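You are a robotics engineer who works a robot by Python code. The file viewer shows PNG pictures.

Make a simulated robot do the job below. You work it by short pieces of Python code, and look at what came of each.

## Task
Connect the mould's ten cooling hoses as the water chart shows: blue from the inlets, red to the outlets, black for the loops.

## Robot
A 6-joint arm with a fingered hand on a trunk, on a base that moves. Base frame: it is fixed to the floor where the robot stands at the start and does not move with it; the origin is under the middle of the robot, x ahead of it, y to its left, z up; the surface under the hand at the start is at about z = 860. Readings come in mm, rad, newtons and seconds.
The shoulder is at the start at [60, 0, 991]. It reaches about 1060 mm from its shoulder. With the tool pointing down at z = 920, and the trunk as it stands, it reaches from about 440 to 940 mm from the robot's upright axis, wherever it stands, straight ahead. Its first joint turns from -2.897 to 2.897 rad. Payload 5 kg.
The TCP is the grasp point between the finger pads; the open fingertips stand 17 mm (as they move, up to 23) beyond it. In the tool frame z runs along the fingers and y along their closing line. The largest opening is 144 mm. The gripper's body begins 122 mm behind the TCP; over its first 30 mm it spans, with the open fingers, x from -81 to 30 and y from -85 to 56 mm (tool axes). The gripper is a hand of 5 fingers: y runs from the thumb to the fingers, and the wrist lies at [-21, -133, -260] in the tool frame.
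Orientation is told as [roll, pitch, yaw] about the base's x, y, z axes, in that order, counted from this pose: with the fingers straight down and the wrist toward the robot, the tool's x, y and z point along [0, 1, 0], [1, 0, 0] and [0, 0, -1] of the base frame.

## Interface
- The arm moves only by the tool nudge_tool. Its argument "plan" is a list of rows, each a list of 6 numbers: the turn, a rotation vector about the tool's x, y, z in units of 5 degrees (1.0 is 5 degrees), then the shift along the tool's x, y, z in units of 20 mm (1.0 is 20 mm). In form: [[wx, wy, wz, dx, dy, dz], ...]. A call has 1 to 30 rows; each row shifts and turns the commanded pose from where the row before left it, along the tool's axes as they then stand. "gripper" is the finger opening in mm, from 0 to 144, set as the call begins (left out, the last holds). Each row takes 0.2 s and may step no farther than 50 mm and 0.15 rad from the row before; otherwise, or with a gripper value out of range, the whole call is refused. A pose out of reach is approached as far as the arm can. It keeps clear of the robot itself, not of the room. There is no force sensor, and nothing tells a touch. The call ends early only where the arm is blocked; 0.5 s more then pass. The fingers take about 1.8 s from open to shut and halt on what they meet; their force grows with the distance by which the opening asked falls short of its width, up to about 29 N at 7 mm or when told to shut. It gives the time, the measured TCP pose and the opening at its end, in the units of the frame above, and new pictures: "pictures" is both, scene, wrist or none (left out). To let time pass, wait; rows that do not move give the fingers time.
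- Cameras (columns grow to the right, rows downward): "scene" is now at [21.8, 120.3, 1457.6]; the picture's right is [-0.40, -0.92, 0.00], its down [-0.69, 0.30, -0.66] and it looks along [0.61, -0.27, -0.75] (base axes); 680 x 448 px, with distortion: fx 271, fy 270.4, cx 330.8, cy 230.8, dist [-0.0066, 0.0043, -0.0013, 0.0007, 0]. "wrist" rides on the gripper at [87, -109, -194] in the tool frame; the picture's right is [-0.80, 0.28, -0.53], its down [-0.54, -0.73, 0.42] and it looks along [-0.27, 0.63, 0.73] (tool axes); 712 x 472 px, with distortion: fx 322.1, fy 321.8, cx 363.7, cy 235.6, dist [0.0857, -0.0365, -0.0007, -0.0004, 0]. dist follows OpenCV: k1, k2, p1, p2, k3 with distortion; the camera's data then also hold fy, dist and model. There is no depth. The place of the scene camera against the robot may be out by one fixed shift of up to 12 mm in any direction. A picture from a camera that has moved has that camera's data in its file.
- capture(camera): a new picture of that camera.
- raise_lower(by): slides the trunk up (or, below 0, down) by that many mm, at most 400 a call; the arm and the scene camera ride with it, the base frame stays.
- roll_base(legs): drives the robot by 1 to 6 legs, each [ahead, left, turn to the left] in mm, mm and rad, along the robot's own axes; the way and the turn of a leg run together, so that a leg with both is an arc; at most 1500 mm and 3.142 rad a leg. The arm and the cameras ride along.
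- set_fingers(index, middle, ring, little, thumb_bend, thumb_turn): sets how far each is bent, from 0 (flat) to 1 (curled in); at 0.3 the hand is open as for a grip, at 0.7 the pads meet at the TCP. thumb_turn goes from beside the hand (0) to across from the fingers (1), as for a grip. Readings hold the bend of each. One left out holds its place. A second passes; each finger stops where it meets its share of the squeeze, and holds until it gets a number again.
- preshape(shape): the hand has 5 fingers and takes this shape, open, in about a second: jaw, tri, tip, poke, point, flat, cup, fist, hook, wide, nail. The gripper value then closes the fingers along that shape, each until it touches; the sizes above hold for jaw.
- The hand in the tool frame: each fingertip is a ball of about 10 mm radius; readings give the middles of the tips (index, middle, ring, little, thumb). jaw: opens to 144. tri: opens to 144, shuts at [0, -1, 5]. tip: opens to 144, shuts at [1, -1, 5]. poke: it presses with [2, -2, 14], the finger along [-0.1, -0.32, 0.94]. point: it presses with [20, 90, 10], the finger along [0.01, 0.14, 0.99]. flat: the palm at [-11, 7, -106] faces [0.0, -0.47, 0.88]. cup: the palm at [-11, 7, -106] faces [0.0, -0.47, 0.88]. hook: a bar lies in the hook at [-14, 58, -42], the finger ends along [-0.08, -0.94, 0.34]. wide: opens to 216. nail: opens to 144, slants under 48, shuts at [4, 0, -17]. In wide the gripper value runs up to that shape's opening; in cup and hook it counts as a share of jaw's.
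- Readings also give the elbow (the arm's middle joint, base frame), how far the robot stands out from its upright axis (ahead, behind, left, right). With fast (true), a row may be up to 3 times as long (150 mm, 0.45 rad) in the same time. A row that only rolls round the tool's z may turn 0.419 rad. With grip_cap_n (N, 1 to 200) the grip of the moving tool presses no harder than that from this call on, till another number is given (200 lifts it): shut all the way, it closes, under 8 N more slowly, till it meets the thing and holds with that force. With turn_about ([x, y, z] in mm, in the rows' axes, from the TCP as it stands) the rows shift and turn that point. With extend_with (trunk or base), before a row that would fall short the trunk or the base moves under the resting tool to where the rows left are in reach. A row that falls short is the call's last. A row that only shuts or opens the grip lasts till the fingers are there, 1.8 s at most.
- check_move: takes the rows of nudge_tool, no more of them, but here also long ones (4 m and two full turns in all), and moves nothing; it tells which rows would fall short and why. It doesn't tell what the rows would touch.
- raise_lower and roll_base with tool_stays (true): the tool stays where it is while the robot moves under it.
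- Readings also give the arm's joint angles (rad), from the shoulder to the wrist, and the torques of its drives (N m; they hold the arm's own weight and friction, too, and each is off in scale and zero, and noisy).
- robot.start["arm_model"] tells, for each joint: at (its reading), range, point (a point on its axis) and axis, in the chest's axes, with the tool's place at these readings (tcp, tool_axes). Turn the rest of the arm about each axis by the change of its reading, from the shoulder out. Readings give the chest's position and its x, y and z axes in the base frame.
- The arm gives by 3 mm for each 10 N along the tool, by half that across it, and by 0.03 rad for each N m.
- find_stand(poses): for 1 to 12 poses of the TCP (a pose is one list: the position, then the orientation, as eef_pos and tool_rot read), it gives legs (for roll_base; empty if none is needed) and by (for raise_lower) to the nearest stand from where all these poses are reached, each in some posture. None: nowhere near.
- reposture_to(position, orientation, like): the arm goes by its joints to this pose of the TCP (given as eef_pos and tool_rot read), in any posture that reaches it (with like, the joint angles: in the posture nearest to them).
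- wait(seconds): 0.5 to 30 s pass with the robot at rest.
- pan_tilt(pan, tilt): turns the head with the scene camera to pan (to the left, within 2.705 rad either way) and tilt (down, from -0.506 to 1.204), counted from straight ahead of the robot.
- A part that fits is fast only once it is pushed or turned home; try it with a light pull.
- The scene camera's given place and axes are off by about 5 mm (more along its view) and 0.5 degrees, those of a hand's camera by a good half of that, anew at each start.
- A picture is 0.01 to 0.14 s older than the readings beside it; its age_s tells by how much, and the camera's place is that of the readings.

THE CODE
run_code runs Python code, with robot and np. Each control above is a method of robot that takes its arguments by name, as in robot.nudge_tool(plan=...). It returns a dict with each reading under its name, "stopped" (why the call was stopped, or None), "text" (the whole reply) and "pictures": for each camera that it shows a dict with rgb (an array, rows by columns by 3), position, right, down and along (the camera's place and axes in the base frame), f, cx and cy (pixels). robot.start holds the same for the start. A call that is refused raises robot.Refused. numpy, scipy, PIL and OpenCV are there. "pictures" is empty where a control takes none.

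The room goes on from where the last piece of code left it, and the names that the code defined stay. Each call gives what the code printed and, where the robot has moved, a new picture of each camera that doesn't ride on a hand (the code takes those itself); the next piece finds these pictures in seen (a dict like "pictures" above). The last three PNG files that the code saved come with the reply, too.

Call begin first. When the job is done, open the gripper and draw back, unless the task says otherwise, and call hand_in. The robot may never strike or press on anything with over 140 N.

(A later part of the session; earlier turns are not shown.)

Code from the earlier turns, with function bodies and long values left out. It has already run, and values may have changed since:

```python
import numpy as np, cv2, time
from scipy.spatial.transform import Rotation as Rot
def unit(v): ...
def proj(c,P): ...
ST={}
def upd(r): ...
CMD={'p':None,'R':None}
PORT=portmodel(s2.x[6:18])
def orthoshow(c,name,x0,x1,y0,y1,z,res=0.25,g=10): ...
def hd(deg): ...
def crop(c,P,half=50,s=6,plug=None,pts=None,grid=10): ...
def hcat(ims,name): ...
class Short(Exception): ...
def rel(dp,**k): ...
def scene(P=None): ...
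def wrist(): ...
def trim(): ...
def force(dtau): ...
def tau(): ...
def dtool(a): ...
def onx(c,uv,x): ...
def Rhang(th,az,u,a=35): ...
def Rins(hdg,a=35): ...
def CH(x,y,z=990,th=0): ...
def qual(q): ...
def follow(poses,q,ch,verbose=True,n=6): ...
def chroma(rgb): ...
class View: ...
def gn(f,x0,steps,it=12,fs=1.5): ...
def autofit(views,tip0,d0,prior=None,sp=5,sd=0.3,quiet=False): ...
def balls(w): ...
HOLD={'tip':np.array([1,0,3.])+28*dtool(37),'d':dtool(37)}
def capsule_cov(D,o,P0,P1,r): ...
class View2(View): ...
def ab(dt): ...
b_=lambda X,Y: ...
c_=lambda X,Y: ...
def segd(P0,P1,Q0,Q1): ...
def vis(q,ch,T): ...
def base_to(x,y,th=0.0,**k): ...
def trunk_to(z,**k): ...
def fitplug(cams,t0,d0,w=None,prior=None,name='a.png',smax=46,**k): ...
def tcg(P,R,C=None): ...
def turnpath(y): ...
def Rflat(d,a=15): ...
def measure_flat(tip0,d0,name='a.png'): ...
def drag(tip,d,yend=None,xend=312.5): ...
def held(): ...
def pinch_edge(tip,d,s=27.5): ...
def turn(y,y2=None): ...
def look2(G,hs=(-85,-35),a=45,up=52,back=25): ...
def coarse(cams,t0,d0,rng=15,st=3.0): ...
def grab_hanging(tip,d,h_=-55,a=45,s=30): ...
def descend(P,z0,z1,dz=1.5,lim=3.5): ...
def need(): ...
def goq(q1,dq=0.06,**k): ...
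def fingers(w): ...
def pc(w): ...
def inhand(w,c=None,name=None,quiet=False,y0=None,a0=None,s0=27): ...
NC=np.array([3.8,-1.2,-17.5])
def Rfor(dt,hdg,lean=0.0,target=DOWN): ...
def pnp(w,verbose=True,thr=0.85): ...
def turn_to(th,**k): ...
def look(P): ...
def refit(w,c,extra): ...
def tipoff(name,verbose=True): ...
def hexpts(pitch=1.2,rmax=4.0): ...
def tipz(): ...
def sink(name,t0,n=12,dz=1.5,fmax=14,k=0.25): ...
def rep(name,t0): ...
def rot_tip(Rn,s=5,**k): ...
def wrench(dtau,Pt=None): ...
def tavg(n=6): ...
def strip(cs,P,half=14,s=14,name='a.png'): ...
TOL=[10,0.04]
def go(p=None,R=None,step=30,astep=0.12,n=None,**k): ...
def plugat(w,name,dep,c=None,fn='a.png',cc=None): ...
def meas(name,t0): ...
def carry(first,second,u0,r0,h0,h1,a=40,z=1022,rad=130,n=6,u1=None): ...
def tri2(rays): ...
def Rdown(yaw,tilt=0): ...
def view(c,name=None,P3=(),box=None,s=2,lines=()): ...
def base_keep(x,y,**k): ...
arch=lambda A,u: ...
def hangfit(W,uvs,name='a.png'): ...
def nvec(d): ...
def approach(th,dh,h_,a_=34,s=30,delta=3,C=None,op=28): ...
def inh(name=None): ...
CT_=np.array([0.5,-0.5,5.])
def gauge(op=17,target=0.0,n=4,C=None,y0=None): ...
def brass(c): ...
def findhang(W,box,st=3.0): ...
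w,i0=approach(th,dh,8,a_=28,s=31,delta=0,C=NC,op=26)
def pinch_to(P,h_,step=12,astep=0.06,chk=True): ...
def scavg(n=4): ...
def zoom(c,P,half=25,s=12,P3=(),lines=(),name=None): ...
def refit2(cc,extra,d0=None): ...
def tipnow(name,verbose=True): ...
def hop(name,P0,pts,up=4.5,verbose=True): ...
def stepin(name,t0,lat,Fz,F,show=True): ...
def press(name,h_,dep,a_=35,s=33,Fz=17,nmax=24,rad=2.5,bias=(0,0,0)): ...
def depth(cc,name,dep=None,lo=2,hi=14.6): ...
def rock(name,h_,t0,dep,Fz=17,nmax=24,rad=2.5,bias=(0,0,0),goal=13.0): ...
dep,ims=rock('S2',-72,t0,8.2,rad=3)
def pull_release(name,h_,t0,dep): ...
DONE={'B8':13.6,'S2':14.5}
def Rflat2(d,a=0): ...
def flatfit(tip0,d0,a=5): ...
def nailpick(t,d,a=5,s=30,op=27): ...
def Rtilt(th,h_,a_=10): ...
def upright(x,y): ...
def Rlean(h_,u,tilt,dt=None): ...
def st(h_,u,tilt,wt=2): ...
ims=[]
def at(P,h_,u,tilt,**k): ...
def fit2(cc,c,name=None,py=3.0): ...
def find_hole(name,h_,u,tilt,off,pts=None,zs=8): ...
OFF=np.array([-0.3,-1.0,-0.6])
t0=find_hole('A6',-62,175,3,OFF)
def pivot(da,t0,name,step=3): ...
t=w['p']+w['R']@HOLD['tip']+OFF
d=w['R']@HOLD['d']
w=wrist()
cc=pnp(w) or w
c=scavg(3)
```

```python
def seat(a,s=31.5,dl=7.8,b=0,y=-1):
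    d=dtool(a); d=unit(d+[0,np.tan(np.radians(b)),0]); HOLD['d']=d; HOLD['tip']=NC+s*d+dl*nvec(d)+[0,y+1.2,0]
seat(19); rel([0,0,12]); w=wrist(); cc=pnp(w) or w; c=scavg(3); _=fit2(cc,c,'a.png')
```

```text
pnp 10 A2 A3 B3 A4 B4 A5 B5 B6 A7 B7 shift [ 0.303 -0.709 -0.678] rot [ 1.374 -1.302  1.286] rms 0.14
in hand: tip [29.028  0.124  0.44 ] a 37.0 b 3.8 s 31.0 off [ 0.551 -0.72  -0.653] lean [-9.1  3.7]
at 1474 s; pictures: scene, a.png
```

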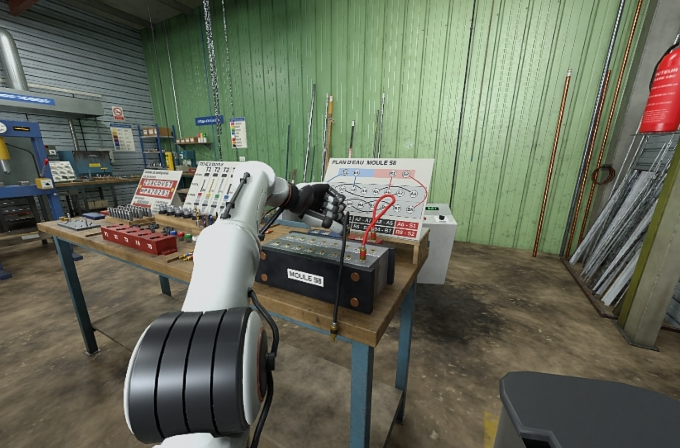

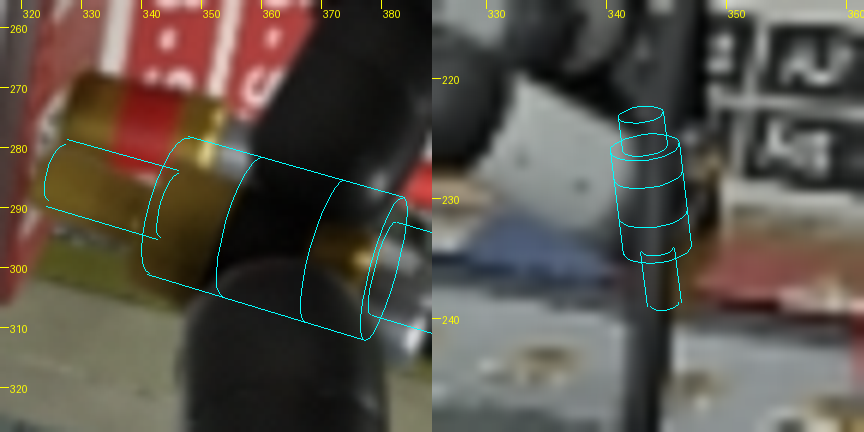

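```python
HOLD['tip']=np.array([31.82,-1.2,-1.2]); HOLD['d']=unit(dtool(15.7)+[0,0.01,0]); TOL[:]=[10,0.04]
def over(name,h_,ah,z,off=None,roll=0,**k):
    R=Rot.from_rotvec(hd(h_)*np.radians(roll)).as_matrix()@Rfor(dtool(ah),h_); P=PORT[name] if isinstance(name,str) else np.array(name,float)
    go(P+[0,0,z]-R@HOLD['tip']-(OFF if off is None else off),R,**{'step':8,'astep':0.04,**k}); need()
over('A6',-86,25,25); over('A7',-86,25,22); over('A8',-86,25,16); upd(robot.wait(seconds=1))
w=wrist(); cc=pnp(w) or w; c=scene(PORT['A8']); c=scavg(3); t=cc['p']+cc['R']@HOLD['tip']; d=cc['R']@HOLD['d']; print(t-PORT['A8'],d,cc['position'])
hcat([crop(cc,t-20*d,36,6,(t,d)),crop(c,t-20*d,18,12,(t,d)),zoom(c,[400,-500,940],108,2)],'a.png'); _=view(w,'b.png',s=1.3)
```

```text
Traceback (most recent call last):
  File "code177", line 6, in <module>
    over('A6',-86,25,25); over('A7',-86,25,22); over('A8',-86,25,16); upd(robot.wait(seconds=1))
    ~~~~^^^^^^^^^^^^^^^^
  File "code177", line 5, in over
    go(P+[0,0,z]-R@HOLD['tip']-(OFF if off is None else off),R,**{'step':8,'astep':0.04,**k}); need()
    ~~^^^^^^^^^^^^^^^^^^^^^^^^^^^^^^^^^^^^^^^^^^^^^^^^^^^^^^^^^^^^^^^^^^^^^^^^^^^^^^^^^^^^^^^
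  File "code104", line 15, in go
    CMD['p']=None; raise Short('off %s %s\n%s'%(e,er,r['text']))
                   ^^^^^^^^^^^^^^^^^^^^^^^^^^^^^^^^^^^^^^^^^^^^^
Short: off [-1.534  3.255 -2.972] [ 0.015 -0.003  0.049]
time_s: 1477.1
eef_pos: [497.2, -470.7, 1021.3]
tool_rot: [-1.12, -0.004, 0.119]
grip_width: 2.1
shape: nail
bend: [0.74, 1.0, 1.0, 1.0, 0.52, 1.0]
fingertips: [[5.0, 10.9, -15.5], [-12.5, -2.9, -84.8], [-36.2, -6.4, -93.3], [-53.2, -7.0, -99.7], [3.3, -16.7, -16.8]]
joint angles: [1.218, 0.833, 0.0, 0.195, -1.864, 2.005, -0.934]
joint torques: [-0.34, -36.33, 1.87, -16.95, -3.12, -3.25, 0.34]
elbow: [76.7, -473.5, 909.0]
joints allow a turn about the tool's z of: [0.0, 0.0]
trunk travel left (down, up): [-109.0, 481.0]
robot x, y, heading: [-127.8, -709.2, 1.893]
stands out: [328.0, 319.0, 319.0, 750.0]
chest position: [-127.2, -708.9, 699.6]
chest axes: [[-0.3182, 0.948, -0.0001], [-0.948, -0.3182, 0.0017], [0.0016, 0.0006, 1.0]]
head pan, tilt: [-1.391, 0.272]
at 1477 s; pictures: scene
```

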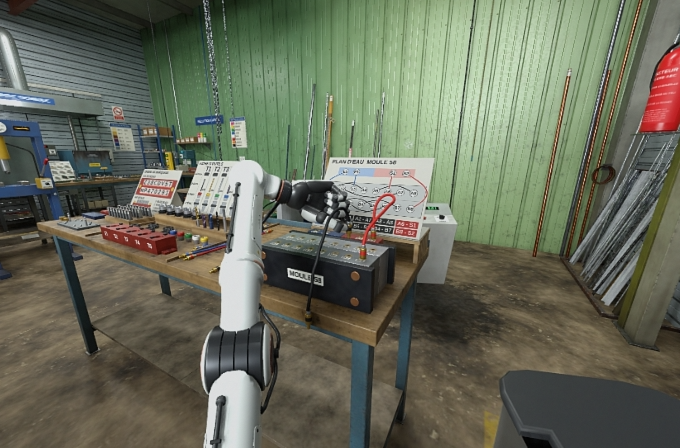

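```python
base_keep(-90,-630,tool_stays=True); trunk_to(730,tool_stays=True); need(); print(ST['r']['joint angles'])
over('A6',-86,25,18); over('A7',-86,25,16); over('A8',-86,25,14); upd(robot.wait(seconds=1))
w=wrist(); cc=pnp(w) or w; c=scene(PORT['A8']); c=scavg(3); t=cc['p']+cc['R']@HOLD['tip']; d=cc['R']@HOLD['d']; print(t-PORT['A8'],d,cc['position'])
hcat([crop(cc,t-20*d,36,6,(t,d)),crop(c,t-20*d,18,12,(t,d)),zoom(c,[400,-500,940],108,2)],'a.png'); _=view(w,'b.png',s=1.3)
```

```text
[1.223, 0.922, 0.0, 0.03, -1.89, 2.047, -1.03]
pnp 7 B4 A5 B5 A6 B6 A7 B7 shift [ 0.673 -1.078 -1.193] rot [-0.392 -1.958 -0.507] rms 0.27
[ 0.239 -0.112 13.312] [ 0.002  0.163 -0.987] [ 376.677 -347.99  1015.286]
at 1488 s; pictures: scene, a.png, b.png
```

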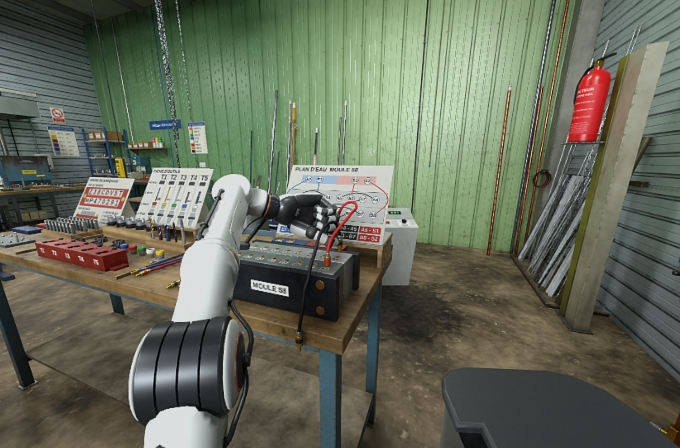

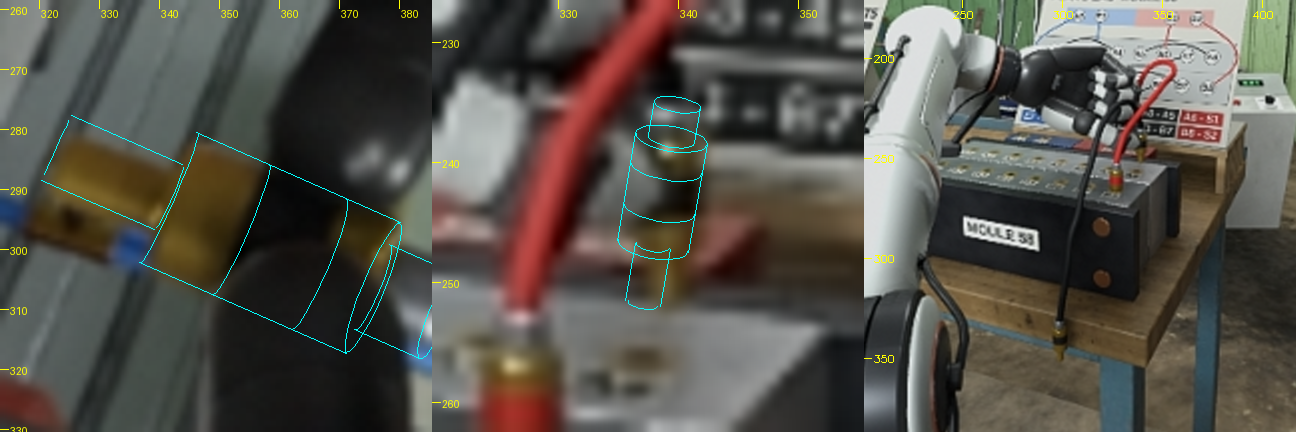

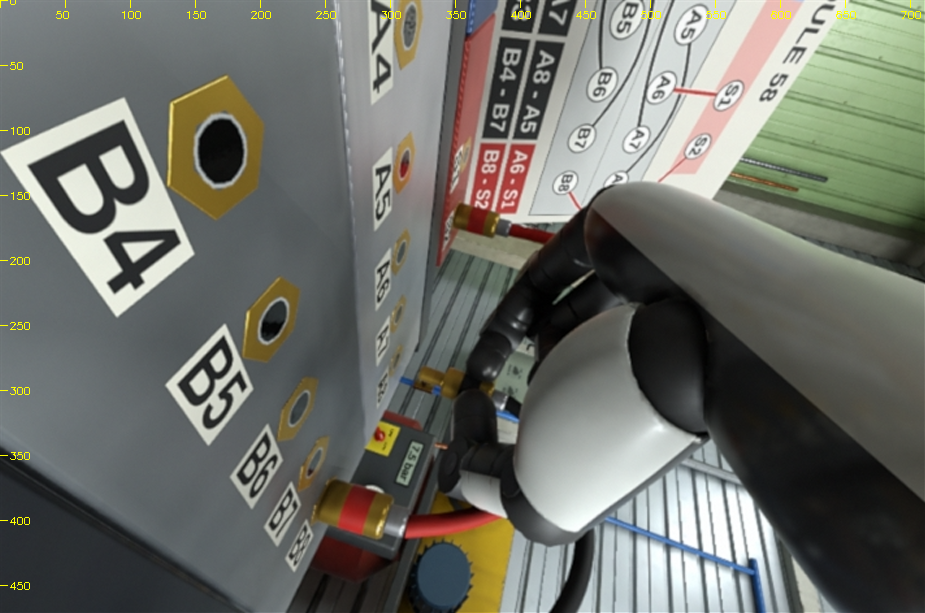

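```python
seat(23,dl=7.5); over('A8',-90,25,12); w=wrist(); cc=pnp(w) or w; c=scavg(4)
print(proj(c,PORT['A8']),proj(c,PORT['A7']))
i1=fit2(cc,None); t=cc['p']+cc['R']@HOLD['tip']; d=cc['R']@HOLD['d']; print(t-PORT['A8'],proj(c,t),proj(c,t-38*d))
hcat([i1,zoom(c,t-12*d,18,12,[t,t-38*d,PORT['A8']])],'a.png')
```

```text
pnp 8 A4 B4 A5 B5 A6 B6 A7 B7 shift [ 0.821 -1.128  0.474] rot [ 0.841 -2.477  3.947] rms 0.13
[336.934 256.445] [324.003 254.679]
in hand: tip [29.263  0.611  3.984] a 25.5 b 5.0 s 32.3 off [-3.544 -1.011  7.619] lean [-5.   0.4]
[ 2.218 -3.644 10.678] [338.509 252.642] [338.088 239.563]
at 1489 s; pictures: scene, a.png
```

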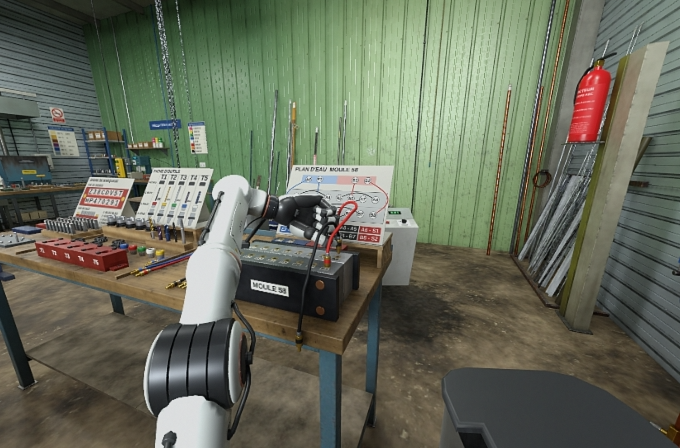

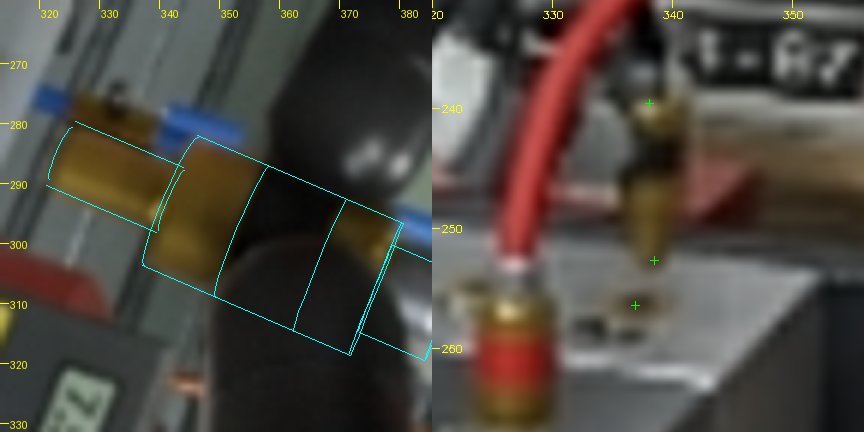

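```python
def tipest(name):
    w=wrist(); cc=pnp(w,False)
    if cc is None: return w,w['p']+w['R']@HOLD['tip']+OFF-PORT[name]
    return cc,cc['p']+cc['R']@HOLD['tip']-PORT[name]
def feel(name,pts=None):
    """from a few mm above the port: centre, touch down, hop until the nipple is in"""
    for z in (5,):
        cc,e=tipest(name); rel(np.array([0,0,z])-e,step=4)
    es=[tipest(name)[1]]; rel(-es[0]*[1,1,0]*0.7); t0=tau()
    for i in range(12):
        rel([0,0,-1.5]); F=force(tau()-t0); cc,e=tipest(name)
        if F[2]>3.5 or e[2]<-3.4: break
    print('touch',F.round(1),e.round(1))
    if e[2]<-2.6: return t0
    zs0=e[2]; P0=CMD['p'].copy(); P0[2]+=(F[2]-4)*0.5
    for k,(dx,dy) in enumerate(pts or hexpts()[1:19]):
        go([CMD['p'][0],CMD['p'][1],P0[2]+4.0]); go(P0+[dx,dy,4.0]); t0=tau()
        go(P0+[dx,dy,-1.0],n=2); F=force(tau()-t0); cc,e=tipest(name); need()
        print(k,'%.1f %.1f'%(dx,dy),'F',F.round(1),'tip',e.round(1),'sep %.1f'%held())
        if F[2]<3.5 and e[2]<zs0-1.0: return t0
    raise Short('no hole')
def walk(name,t0,lats,Fz=7,goal=8.5):
    TOL[:]=[30,0.09]; F=force(tau()-t0); Pn=CMD['p'].copy(); zc=Pn[2]
    for l in lats:
        zc-=np.clip((Fz-F[2])*0.4,-1.5,1.5); p=Pn+[l[0],l[1],0]; p[2]=zc; go(p); F=force(tau()-t0); cc,e=tipest(name); need()
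        print(np.round(l[:2],1),'F',F.round(1),'tip',e.round(1),'sep %.1f'%held())
        if e[2]<-goal: break
    return F,cc
HOLD['tip']=HOLD['tip']+cc['R'].T@np.array([-0.6,0.6,0])
over('A8',-88,25.5,9,roll=-3); print((CMD['R']@HOLD['d']))
t0=feel('A8')
F,cc=walk('A8',t0,[(0,0),(1,0),(2,0),(3,0),(2,1),(1,0),(2,-1),(3,0),(4,0),(2,0),(2,1.5),(2,-1.5)])
c=scavg(2); t=cc['p']+cc['R']@HOLD['tip']; d=cc['R']@HOLD['d']
hcat([crop(cc,t-20*d,36,6,(t,d)),zoom(c,t-12*d,18,12,[PORT['A8'],PORT['A8']+[0,0,40]])],'a.png')
```

```text
[ 0.035  0.    -0.999]
touch [1.3 1.1 4.2] [ 0.4 -0.2 -3.9]
[0 0] F [1.4 1.1 5.2] tip [ 0.5 -0.1 -4.4] sep 27.5
[1 0] F [-0.1  0.6  3.6] tip [ 1.   0.3 -6.2] sep 27.7
[2 0] F [-1.7  0.3  4.1] tip [ 0.9  0.3 -6.8] sep 28.6
[3 0] F [-4.1  1.4  6.6] tip [ 1.4  0.1 -8.1] sep 28.6
[2 1] F [-2.2 -1.   7.4] tip [ 1.2  0.6 -8.2] sep 28.6
[1 0] F [-1.   0.2  8.4] tip [ 0.9  0.2 -8.4] sep 28.1
[ 2 -1] F [-4.7  0.9  6.1] tip [ 0.7  0.3 -8.6] sep 28.6
at 1498 s; pictures: scene, a.png
```

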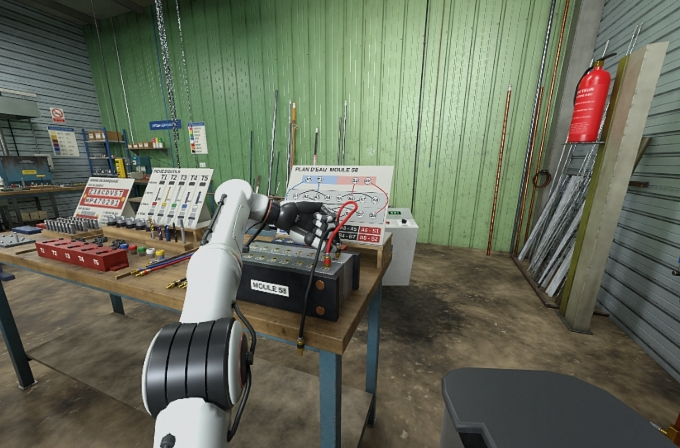

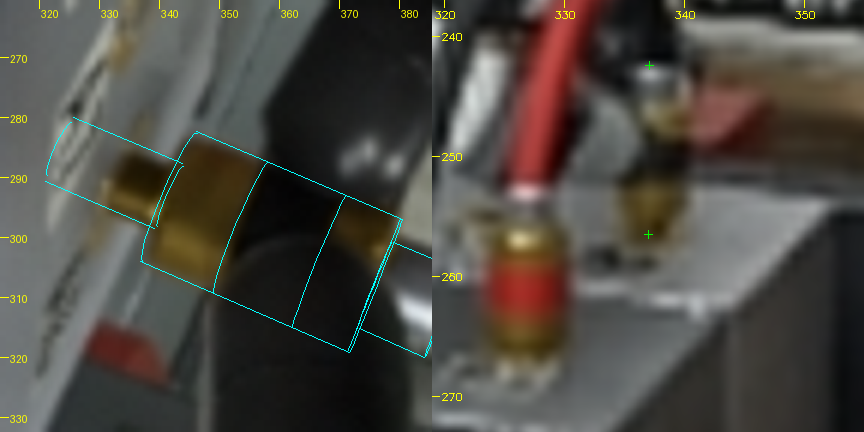

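```python
def letgo(h_,F,back=70,up=15,op=24):
    rel([0,0,max(F[2],0)*0.5]); go(gripper=op,grip_cap_n=200); TOL[:]=[10,0.04]
    rel(-20*hd(h_)+[0,0,4],step=5); rel(-(back-20)*hd(h_)+[0,0,up-4],step=12)
def regrip(name,h_,a_=35,s=33,dep=None):
    P=PORT[name]; R=Rins(h_,a_)
    go(tcg(P+[0,0,34]-hd(h_)*28,R,CT_),R,step=12,astep=0.06); trim(); w=wrist(); cc=pnp(w) or w
    dep,t,d=depth(cc,name,dep); print('depth %.1f'%dep); i0=crop(cc,t-22*d,32,6,(t,d)); g=P+[0,0,s-dep]
    off=(cc['p']-CMD['p']); go(tcg(g,R,CT_)-off,R,step=6); w=wrist(); cc=pnp(w,False) or w; e=cc['p']+cc['R']@CT_-g
    if np.linalg.norm(e)>1.2: rel(-e*0.8)
    go(gripper=0,grip_cap_n=200); need(); w=wrist(); cc=pnp(w,False) or w
    HOLD['tip']=cc['R'].T@(t-cc['p']); HOLD['d']=cc['R'].T@d
    return tau(),dep,i0
letgo(-88,F); upd(robot.preshape(shape='tip')); go(gripper=26)
t0,dep,i0=regrip('A8',-84,dep=7.5)
dep,ims=rock('A8',-84,t0,dep,rad=3,bias=(1,0,0)); hcat([i0]+ims[-3:],'a.png')
```

```text
Traceback (most recent call last):
  File "code181", line 14, in <module>
    letgo(-88,F); upd(robot.preshape(shape='tip')); go(gripper=26)
    ~~~~~^^^^^^^
  File "code181", line 4, in letgo
    rel(-20*hd(h_)+[0,0,4],step=5); rel(-(back-20)*hd(h_)+[0,0,up-4],step=12)
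                                    ~~~^^^^^^^^^^^^^^^^^^^^^^^^^^^^^^^^^^^^^^
  File "code16", line 17, in rel
    return go(CMD['p']+np.array(dp,float),**k)
  File "code104", line 10, in go
    if not t.startswith('every row'): raise Short(t)
                                      ^^^^^^^^^^^^^^
Short: would fall short: row 4, 5 (row 4: the arm is stretched; short by 8.0 mm and 0.0 rad; the last pose is in reach with the trunk moved by 150.0 mm; with extend_with the robot looks for a place from which the rows are in reach)
fingertips at the last pose, as now bent (base frame): [[521.0, -459.0, 1010.0], [493.0, -421.0, 1047.0], [490.0, -421.0, 1074.0], [489.0, -419.0, 1093.0], [475.0, -459.0, 1014.0]]
at 1502 s; pictures: scene
```

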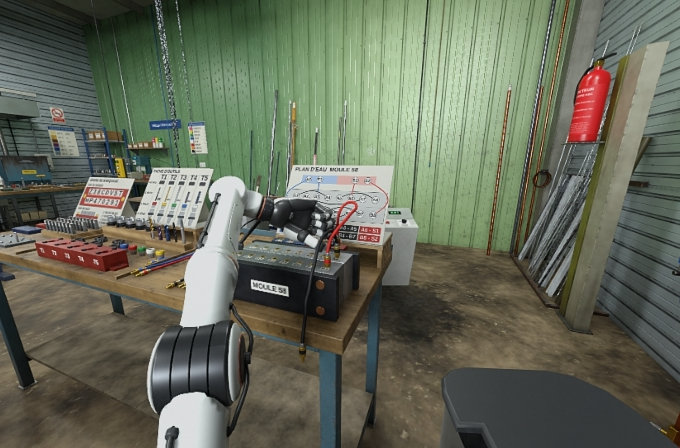

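```python
base_keep(-80,-550,tool_stays=True); trunk_to(770,tool_stays=True); print(ST['r']['joint angles'])
rel(-50*hd(-88)+[0,0,12],step=12); upd(robot.preshape(shape='tip')); go(gripper=26)
t0,dep,i0=regrip('A8',-84,dep=7.5)
dep,ims=rock('A8',-84,t0,dep,rad=3,bias=(1,0,0)); hcat([i0]+ims[-3:],'a.png')
```

```text
[1.513, 0.148, 0.0, 1.464, -1.604, 1.485, -0.284]
trim [-0.014 -0.329  0.898] [ 0.003 -0.003  0.003]
pnp 11 A3 B3 A4 B4 A5 B5 A6 B6 A7 B7 S1 shift [ 0.953 -0.925 -0.213] rot [-0.737 -1.514  3.437] rms 0.09
depth 8.3
0 0 0 F [-3.   1.6  5.2] depth 8.6 hand 9.5 sep 29.7
1 0 0 F [0.2 0.6 7.2] depth 8.8 hand 9.8 sep 29.7
2 0 0 F [ 0.2  1.4 10.9] depth 9.7 hand 11.2 sep 30.5
3 3 96 F [-1.1 -3.  16.4] depth 10.3 hand 12.2 sep 30.5
4 0 0 F [-0.6  1.9 11.7] depth 13.8 hand 15.2 sep 30.5
5 3 -84 F [ 1.2  5.7 12.9] depth 14.4 hand 16.6 sep 30.5
6 0 0 F [ 1.  -0.5 17.5] depth 14.5 hand 17.3 sep 30.0
7 3 6 F [-8.3 -0.8 16.6] depth 14.4 hand 17.6 sep 30.0
at 1523 s; pictures: scene, a.png
```

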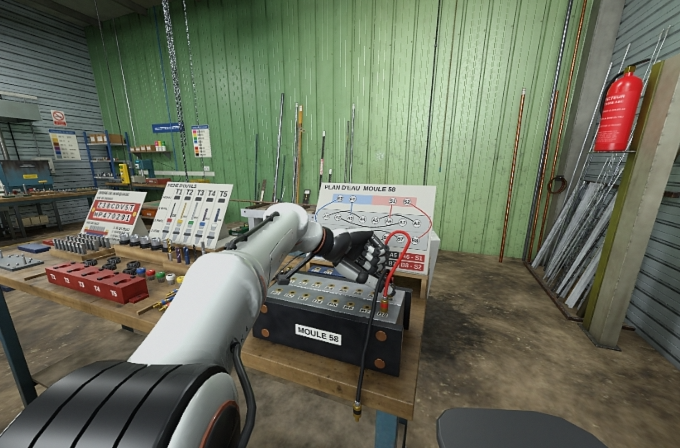

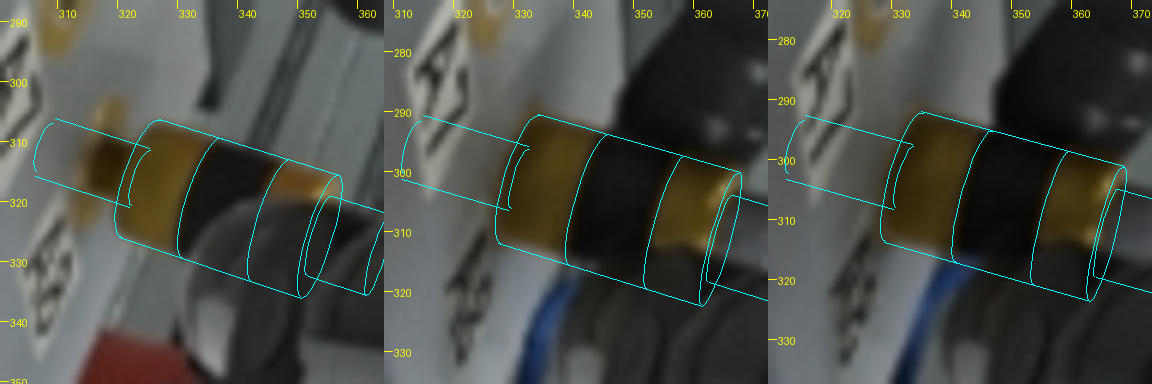

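```python
im=pull_release('A8',-84,t0,dep); DONE['A8']=14.4
rel(-45*hd(-84)+[0,0,20],step=12)
go(tcg(PORT['B8']+[-20,70,55],Rins(-75,35),CT_),Rins(-75,35),step=15); w=wrist(); cc=pnp(w) or w
ims=[im]
for n in ('B8','A8'):
    dp_,t,d=depth(cc,n,12.5); print(n,dp_); ims.append(crop(cc,t-22*d,32,7,(t,d)))
hcat(ims,'a.png'); c=scene([400,-500,940]); _=zoom(c,[400,-500,940],130,3,name='b.png')
```

```text
pull [ 0.6  2.  -9.3] depth 14.6
A8 free: depth 14.5
pnp 10 A2 B2 A3 B3 A4 B4 A5 B5 B6 B7 shift [ 0.857 -0.188  0.791] rot [-0.827 -2.153  1.874] rms 0.08
B8 13.713148514060663
A8 14.589733458145702
at 1532 s; pictures: scene, a.png, b.png
```

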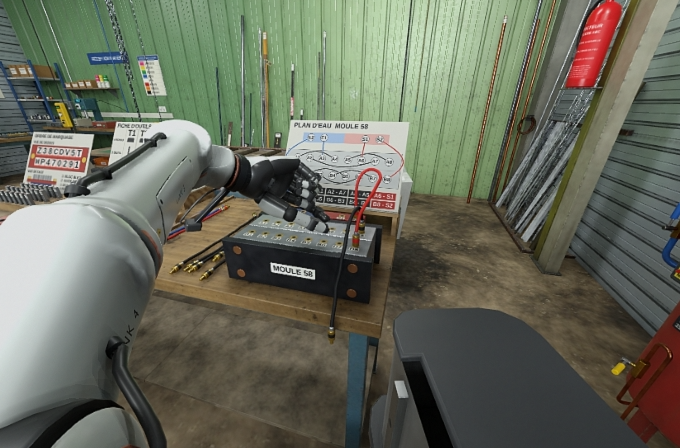

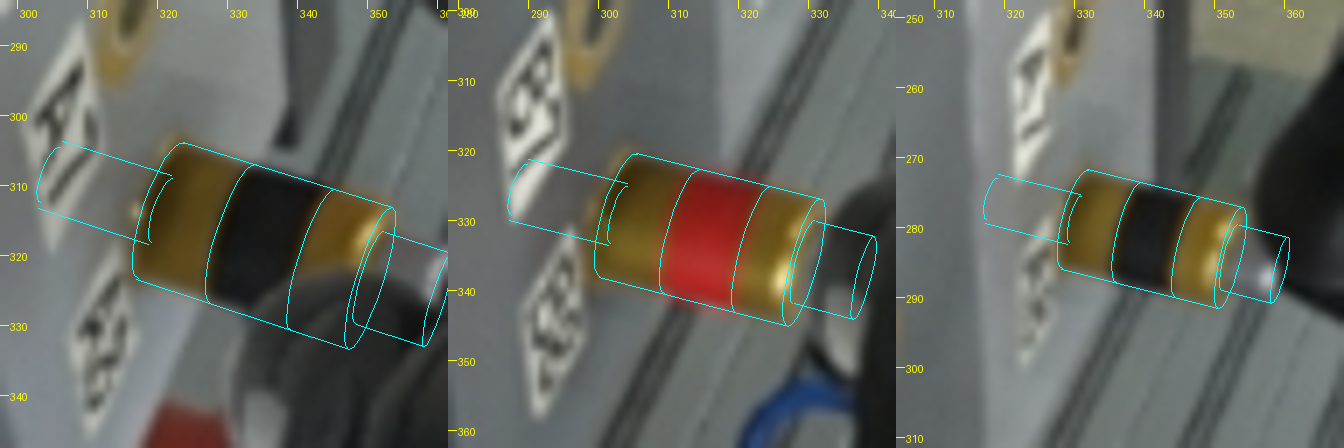

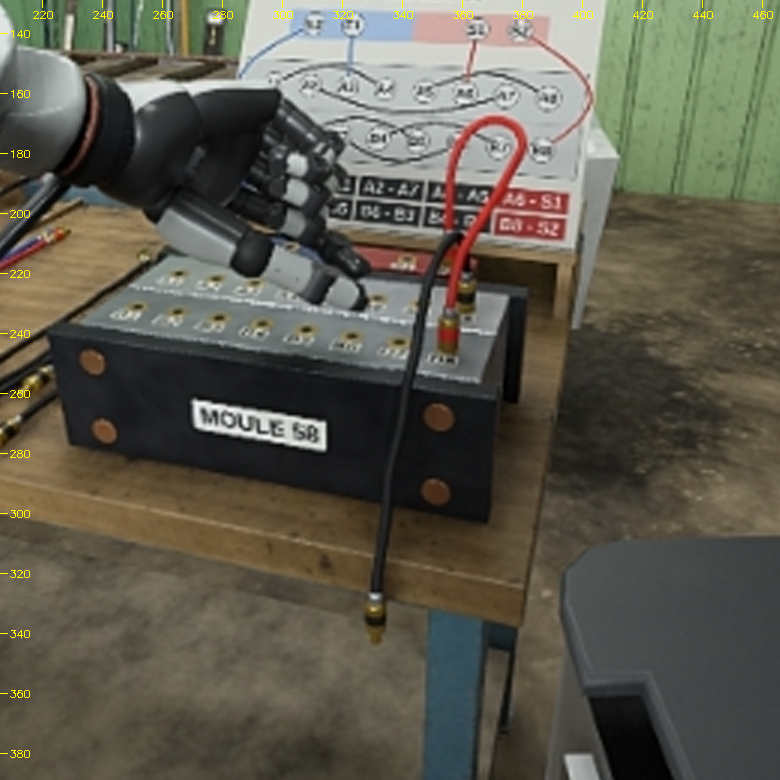

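```python
go([380,-400,1120],Rins(-55,45),step=25); upd(robot.preshape(shape='poke')); print(ST['r']['fingertips'])
base_keep(-140,-300); trunk_to(850,tool_stays=True); print(ST['p'])
go([350,-110,1020],Rins(-15,70),step=30)
PK=np.array(ST['r']['fingertips'][0]); RP=Rdown(90,0)
go(np.array([333,-104,905.])-RP@PK,RP,step=20); trim(); w=wrist()
_=orthoshow(w,'a.png',300,420,-190,-20,869,res=0.25,g=10); print(w['p']+w['R']@PK)
```

```text
[[2.9, 4.1, 4.7], [-12.7, -4.9, -64.6], [-36.0, -9.9, -76.7], [-54.0, -12.7, -80.1], [15.7, -0.5, -52.7]]
[ 318.9 -145.8 1116.7]
trim [ 0.956 -0.732  2.329] [ 0.002  0.003 -0.001]
[ 333.476 -104.418  904.32 ]
at 1545 s; pictures: scene, a.png
```

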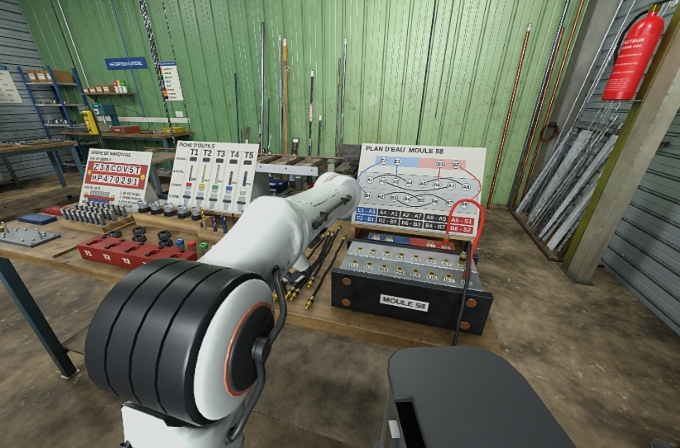

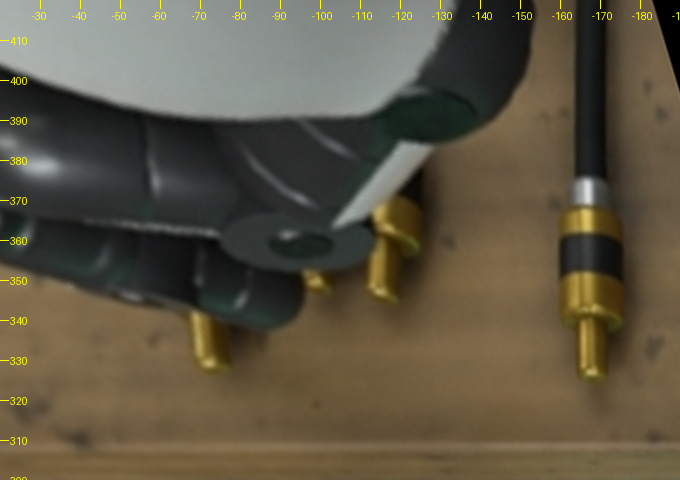

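```python
def poke_path(pts,R=None,step=8):
    R=CMD['R'] if R is None else R
    for p in pts: go(np.array(p,float)-R@PK,R,step=step)
poke_path([(333,-98,885),(333,-98,874),(335,-84,874),(350,-80,874),(356,-60,874),(360,-25,874),(360,-32,874),(360,-40,930)])
go([400,-130,1040],Rdown(10,15),step=25); w=wrist(); _=orthoshow(w,'a.png',300,620,-240,160,867,res=0.5,g=20)
```

```text
at 1556 s; pictures: scene, a.png
```

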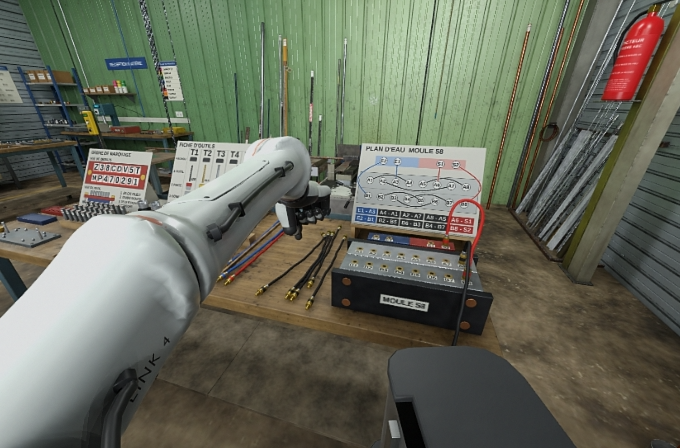

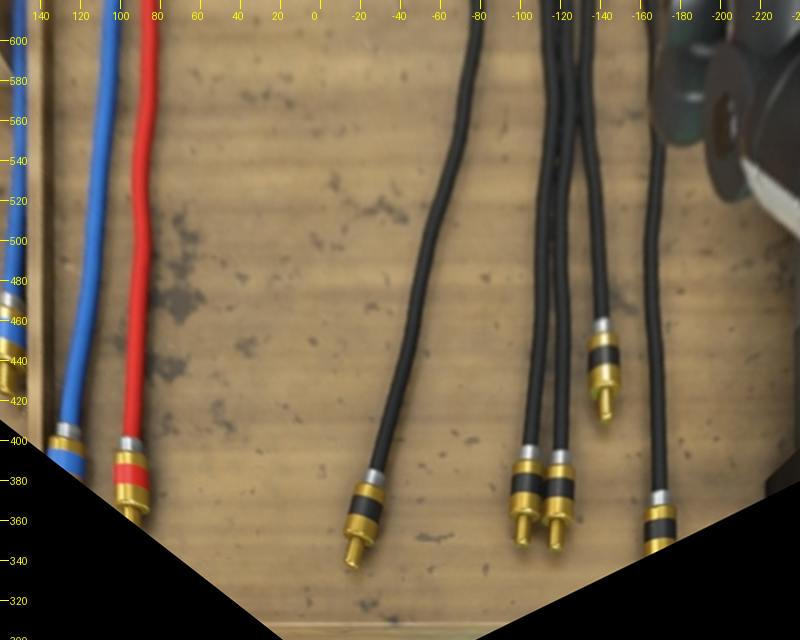

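```python
go(np.array([325,-120,930.])-RP@PK,RP,step=25); trim()
poke_path([(325,-120,873.5),(383,-121,873.5),(376,-121,873.5),(370,-121,950)],step=6)
go([365,-40,1000],Rflat2([-1,0.2,0],8),step=20); upd(robot.preshape(shape='nail')); go(gripper=30)
t,d=flatfit([337,-15],[-1,0.2,0],8); _=view(wrist(),'c.png',s=1.2)
```

```text
trim [-0.753  0.816 -1.683] [ 0.    -0.006  0.001]
fit tip [336.435 -15.358 868.996] d [-0.968  0.251  0.   ] rms 0.40 sd [0.111 0.186 0.071 0.013 0.002]
at 1574 s; pictures: scene, a.png, c.png
```

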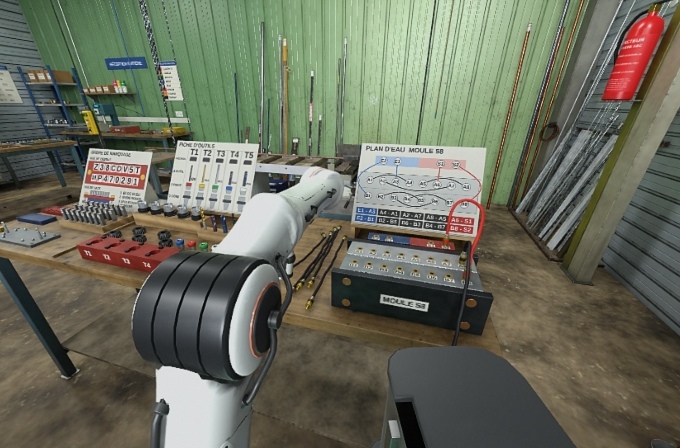

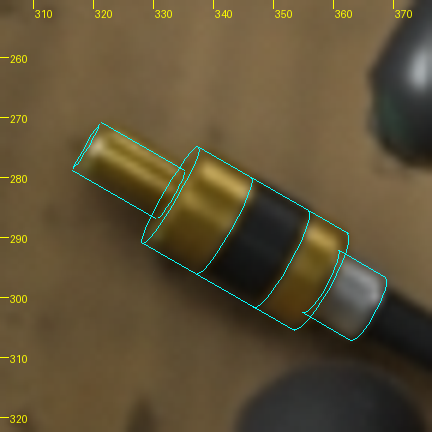

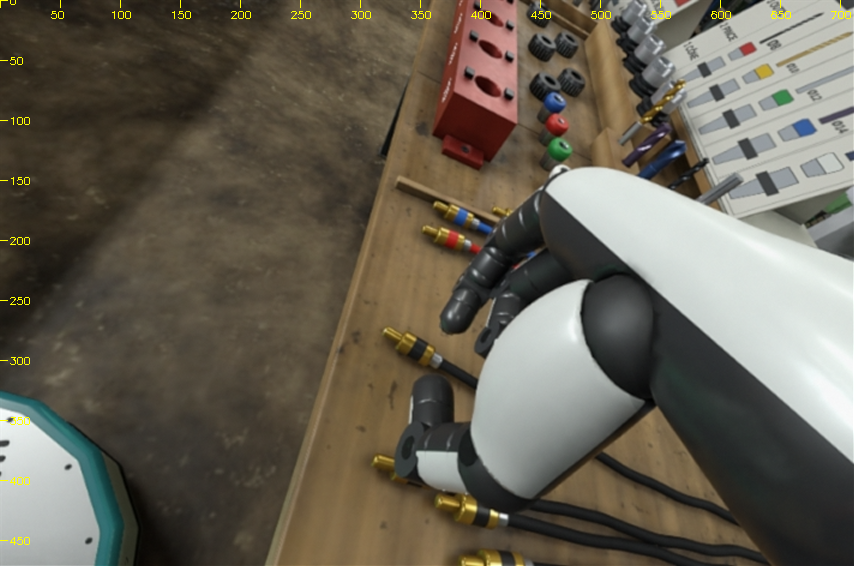

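```python
_=nailpick(t,d,a=12,s=31)
def upright(x,y,h0=0):
    for P,th_,h_ in [([x,y,950],8,h0),([x+15,y,1030],35,h0),([x+20,y,1100],65,min(h0,-14)),([430,y,1165],88,-28)]:
        R=Rtilt(th_,h_); go(tcg(P,R,NC),R,step=12,astep=0.06); need()
def swing(y,h_=-62):
    seat(6); P=[430,y,1140]
    at(P,h_,0,0); at(P,h_,h_-75,14); upd(robot.wait(seconds=2)); seat(12); at(P,h_,h_-105,9); upd(robot.wait(seconds=3))
upright(372,-26,-12); swing(-26)
w=wrist(); P=np.array([430,-26,1170.]); c=scene(P+[0,-40,-90]); c=scavg(2); t=w['p']+w['R']@HOLD['tip']; d=w['R']@HOLD['d']
hcat([crop(w,t-20*d,36,6,(t,d)),crop(c,t-20*d,18,12,(t,d)),zoom(c,P+[0,-40,-120],108,2,[P+165*hd(k)+[0,0,-225] for k in (-100,-145,-190)])],'a.png')
```

```text
trim [-1.963 -1.241  0.654] [-0.009  0.003  0.002]
stop z 849.5923525620509 F [-0.95   1.45   5.764] lag [2.428 0.043 3.437] tips [375.49    1.049 869.329 364.345 -46.483 871.028]
sep 34.1
a 10.6 b -2.7 s 32.0 delta 3.3 sep 29.6 tips [  4.9  13.2 -15.7   3.  -16.4 -18.9]
at 1606 s; pictures: scene, b.png, a.png
```

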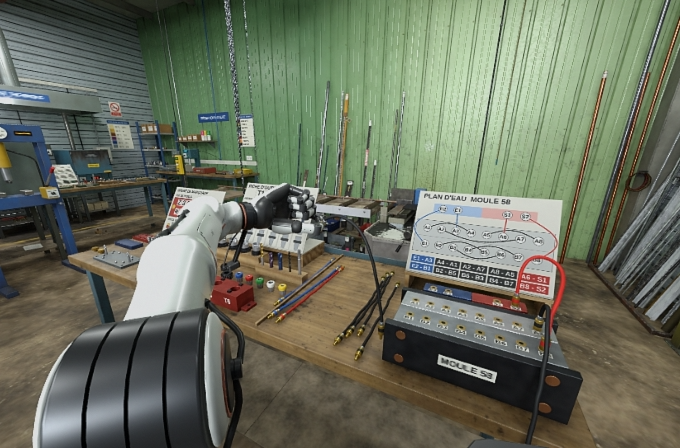

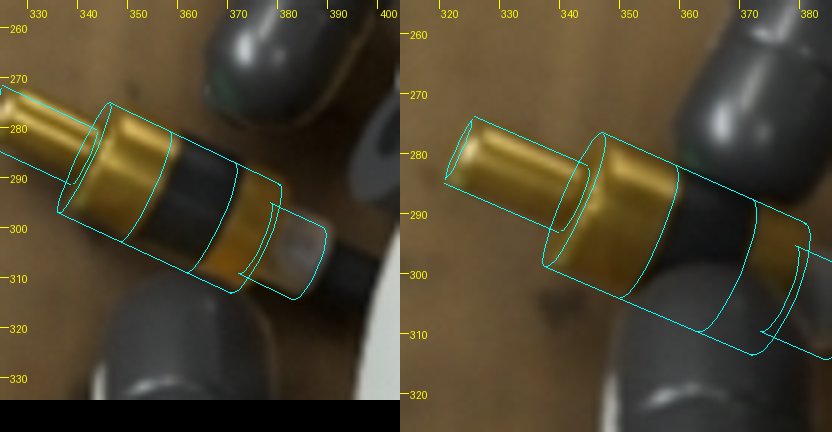

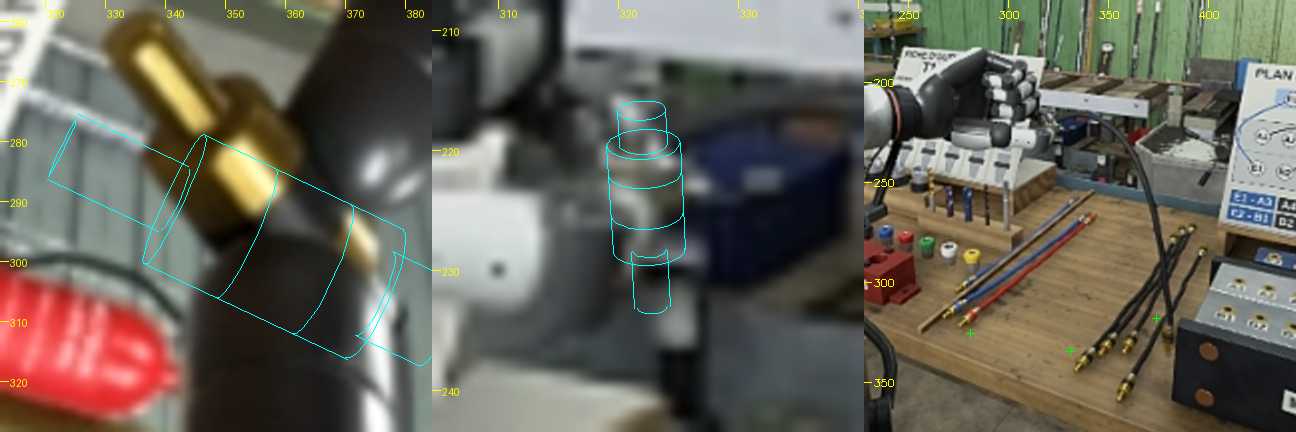

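```python
print(w['tips'][[0,4]],held())
best=[]
for a0 in (-20,-35,-50):
    seat(a0,dl=3); im=inhand(w,quiet=True); d=HOLD['d']; print(ab(d),(HOLD['tip']-NC)@d,(HOLD['tip']-NC)@nvec(d)); best.append(im)
hcat(best+[zoom(c,P,27,8)],'a.png'); _=view(w,'b.png',s=1.2)
```

```text
[[  4.7  11.6 -15.3]
 [  7.7 -17.6 -17.4]] 28.900000000000002
(np.float64(-17.37556276399899), np.float64(8.574897676342962)) 33.418984417371774 6.323967841870902
(np.float64(-21.243725790374725), np.float64(1.9783914269384524)) 29.76492986066823 1.2093110512879344
(np.float64(-13.860102377501947), np.float64(51.648943786564324)) 28.051203383502536 5.03067460330612
at 1606 s; pictures: a.png, b.png
```

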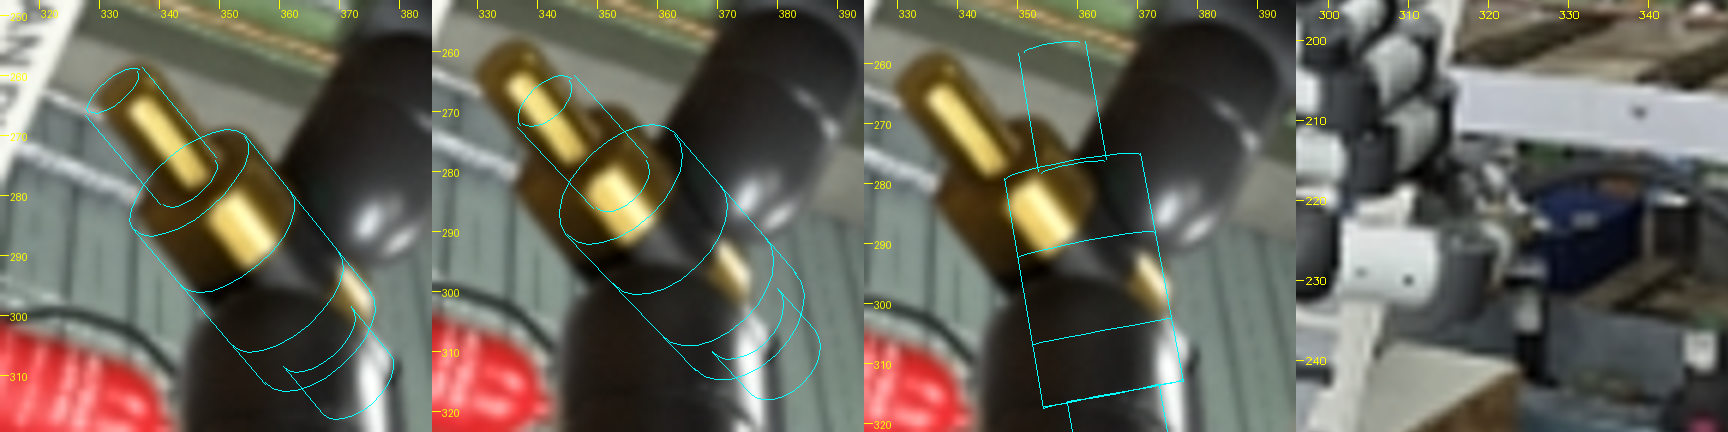

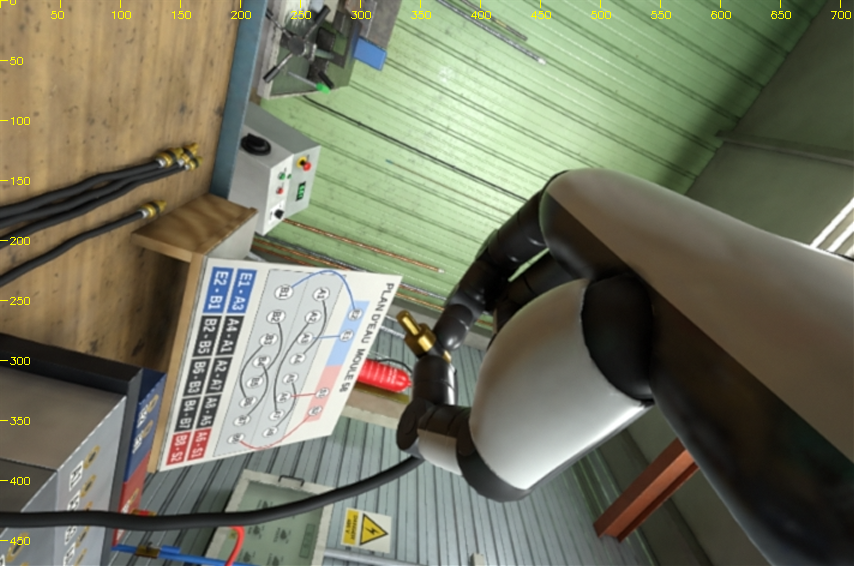

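```python
seat(-18,s=32,dl=6,b=8); P=np.array([430,-26,1190.]); ims=[]
def seatfit(lst=(-15,0,15),s=31.5,dl=6.5,b=3):
    w=wrist(); best=None
    for a0 in lst:
        seat(a0,s,dl,b); t=w['p']+w['R']@HOLD['tip']; d=w['R']@HOLD['d']
        if best is None: V=View2(w,t,d,smax=36,sig=1.4,pad=16,ss=1).setup(fingers(w))
        for dy in (0,):
            c_=np.sqrt(1+V.res(t,d)**2).sum()
            if best is None or c_<best[0]: best=(c_,a0)
    seat(best[1],s,dl,b); return w,fit2(w,None)
rel([0,0,45],step=12)
for az,tl in [(-100,14),(-135,16)]:
    at(P,-62,-62+az,tl); upd(robot.wait(seconds=3)); w,im=seatfit(np.arange(-24,25,4)); c=scene()
    ims+= [im,zoom(c,P+[0,-40,-90],108,2,[P+165*hd(k)+[0,0,-200] for k in (-100,-145,-190)])]
hcat(ims,'a.png')
```

```text
in hand: tip [35.882  0.774 -0.577] a 17.9 b 2.0 s 35.8 off [-1.941  0.703  5.922] lean [-21.   28.8]
in hand: tip [35.698  1.698  0.377] a 16.5 b 3.4 s 35.8 off [-2.338  0.799  7.706] lean [-15.8   2.4]
at 1628 s; pictures: scene, a.png
```

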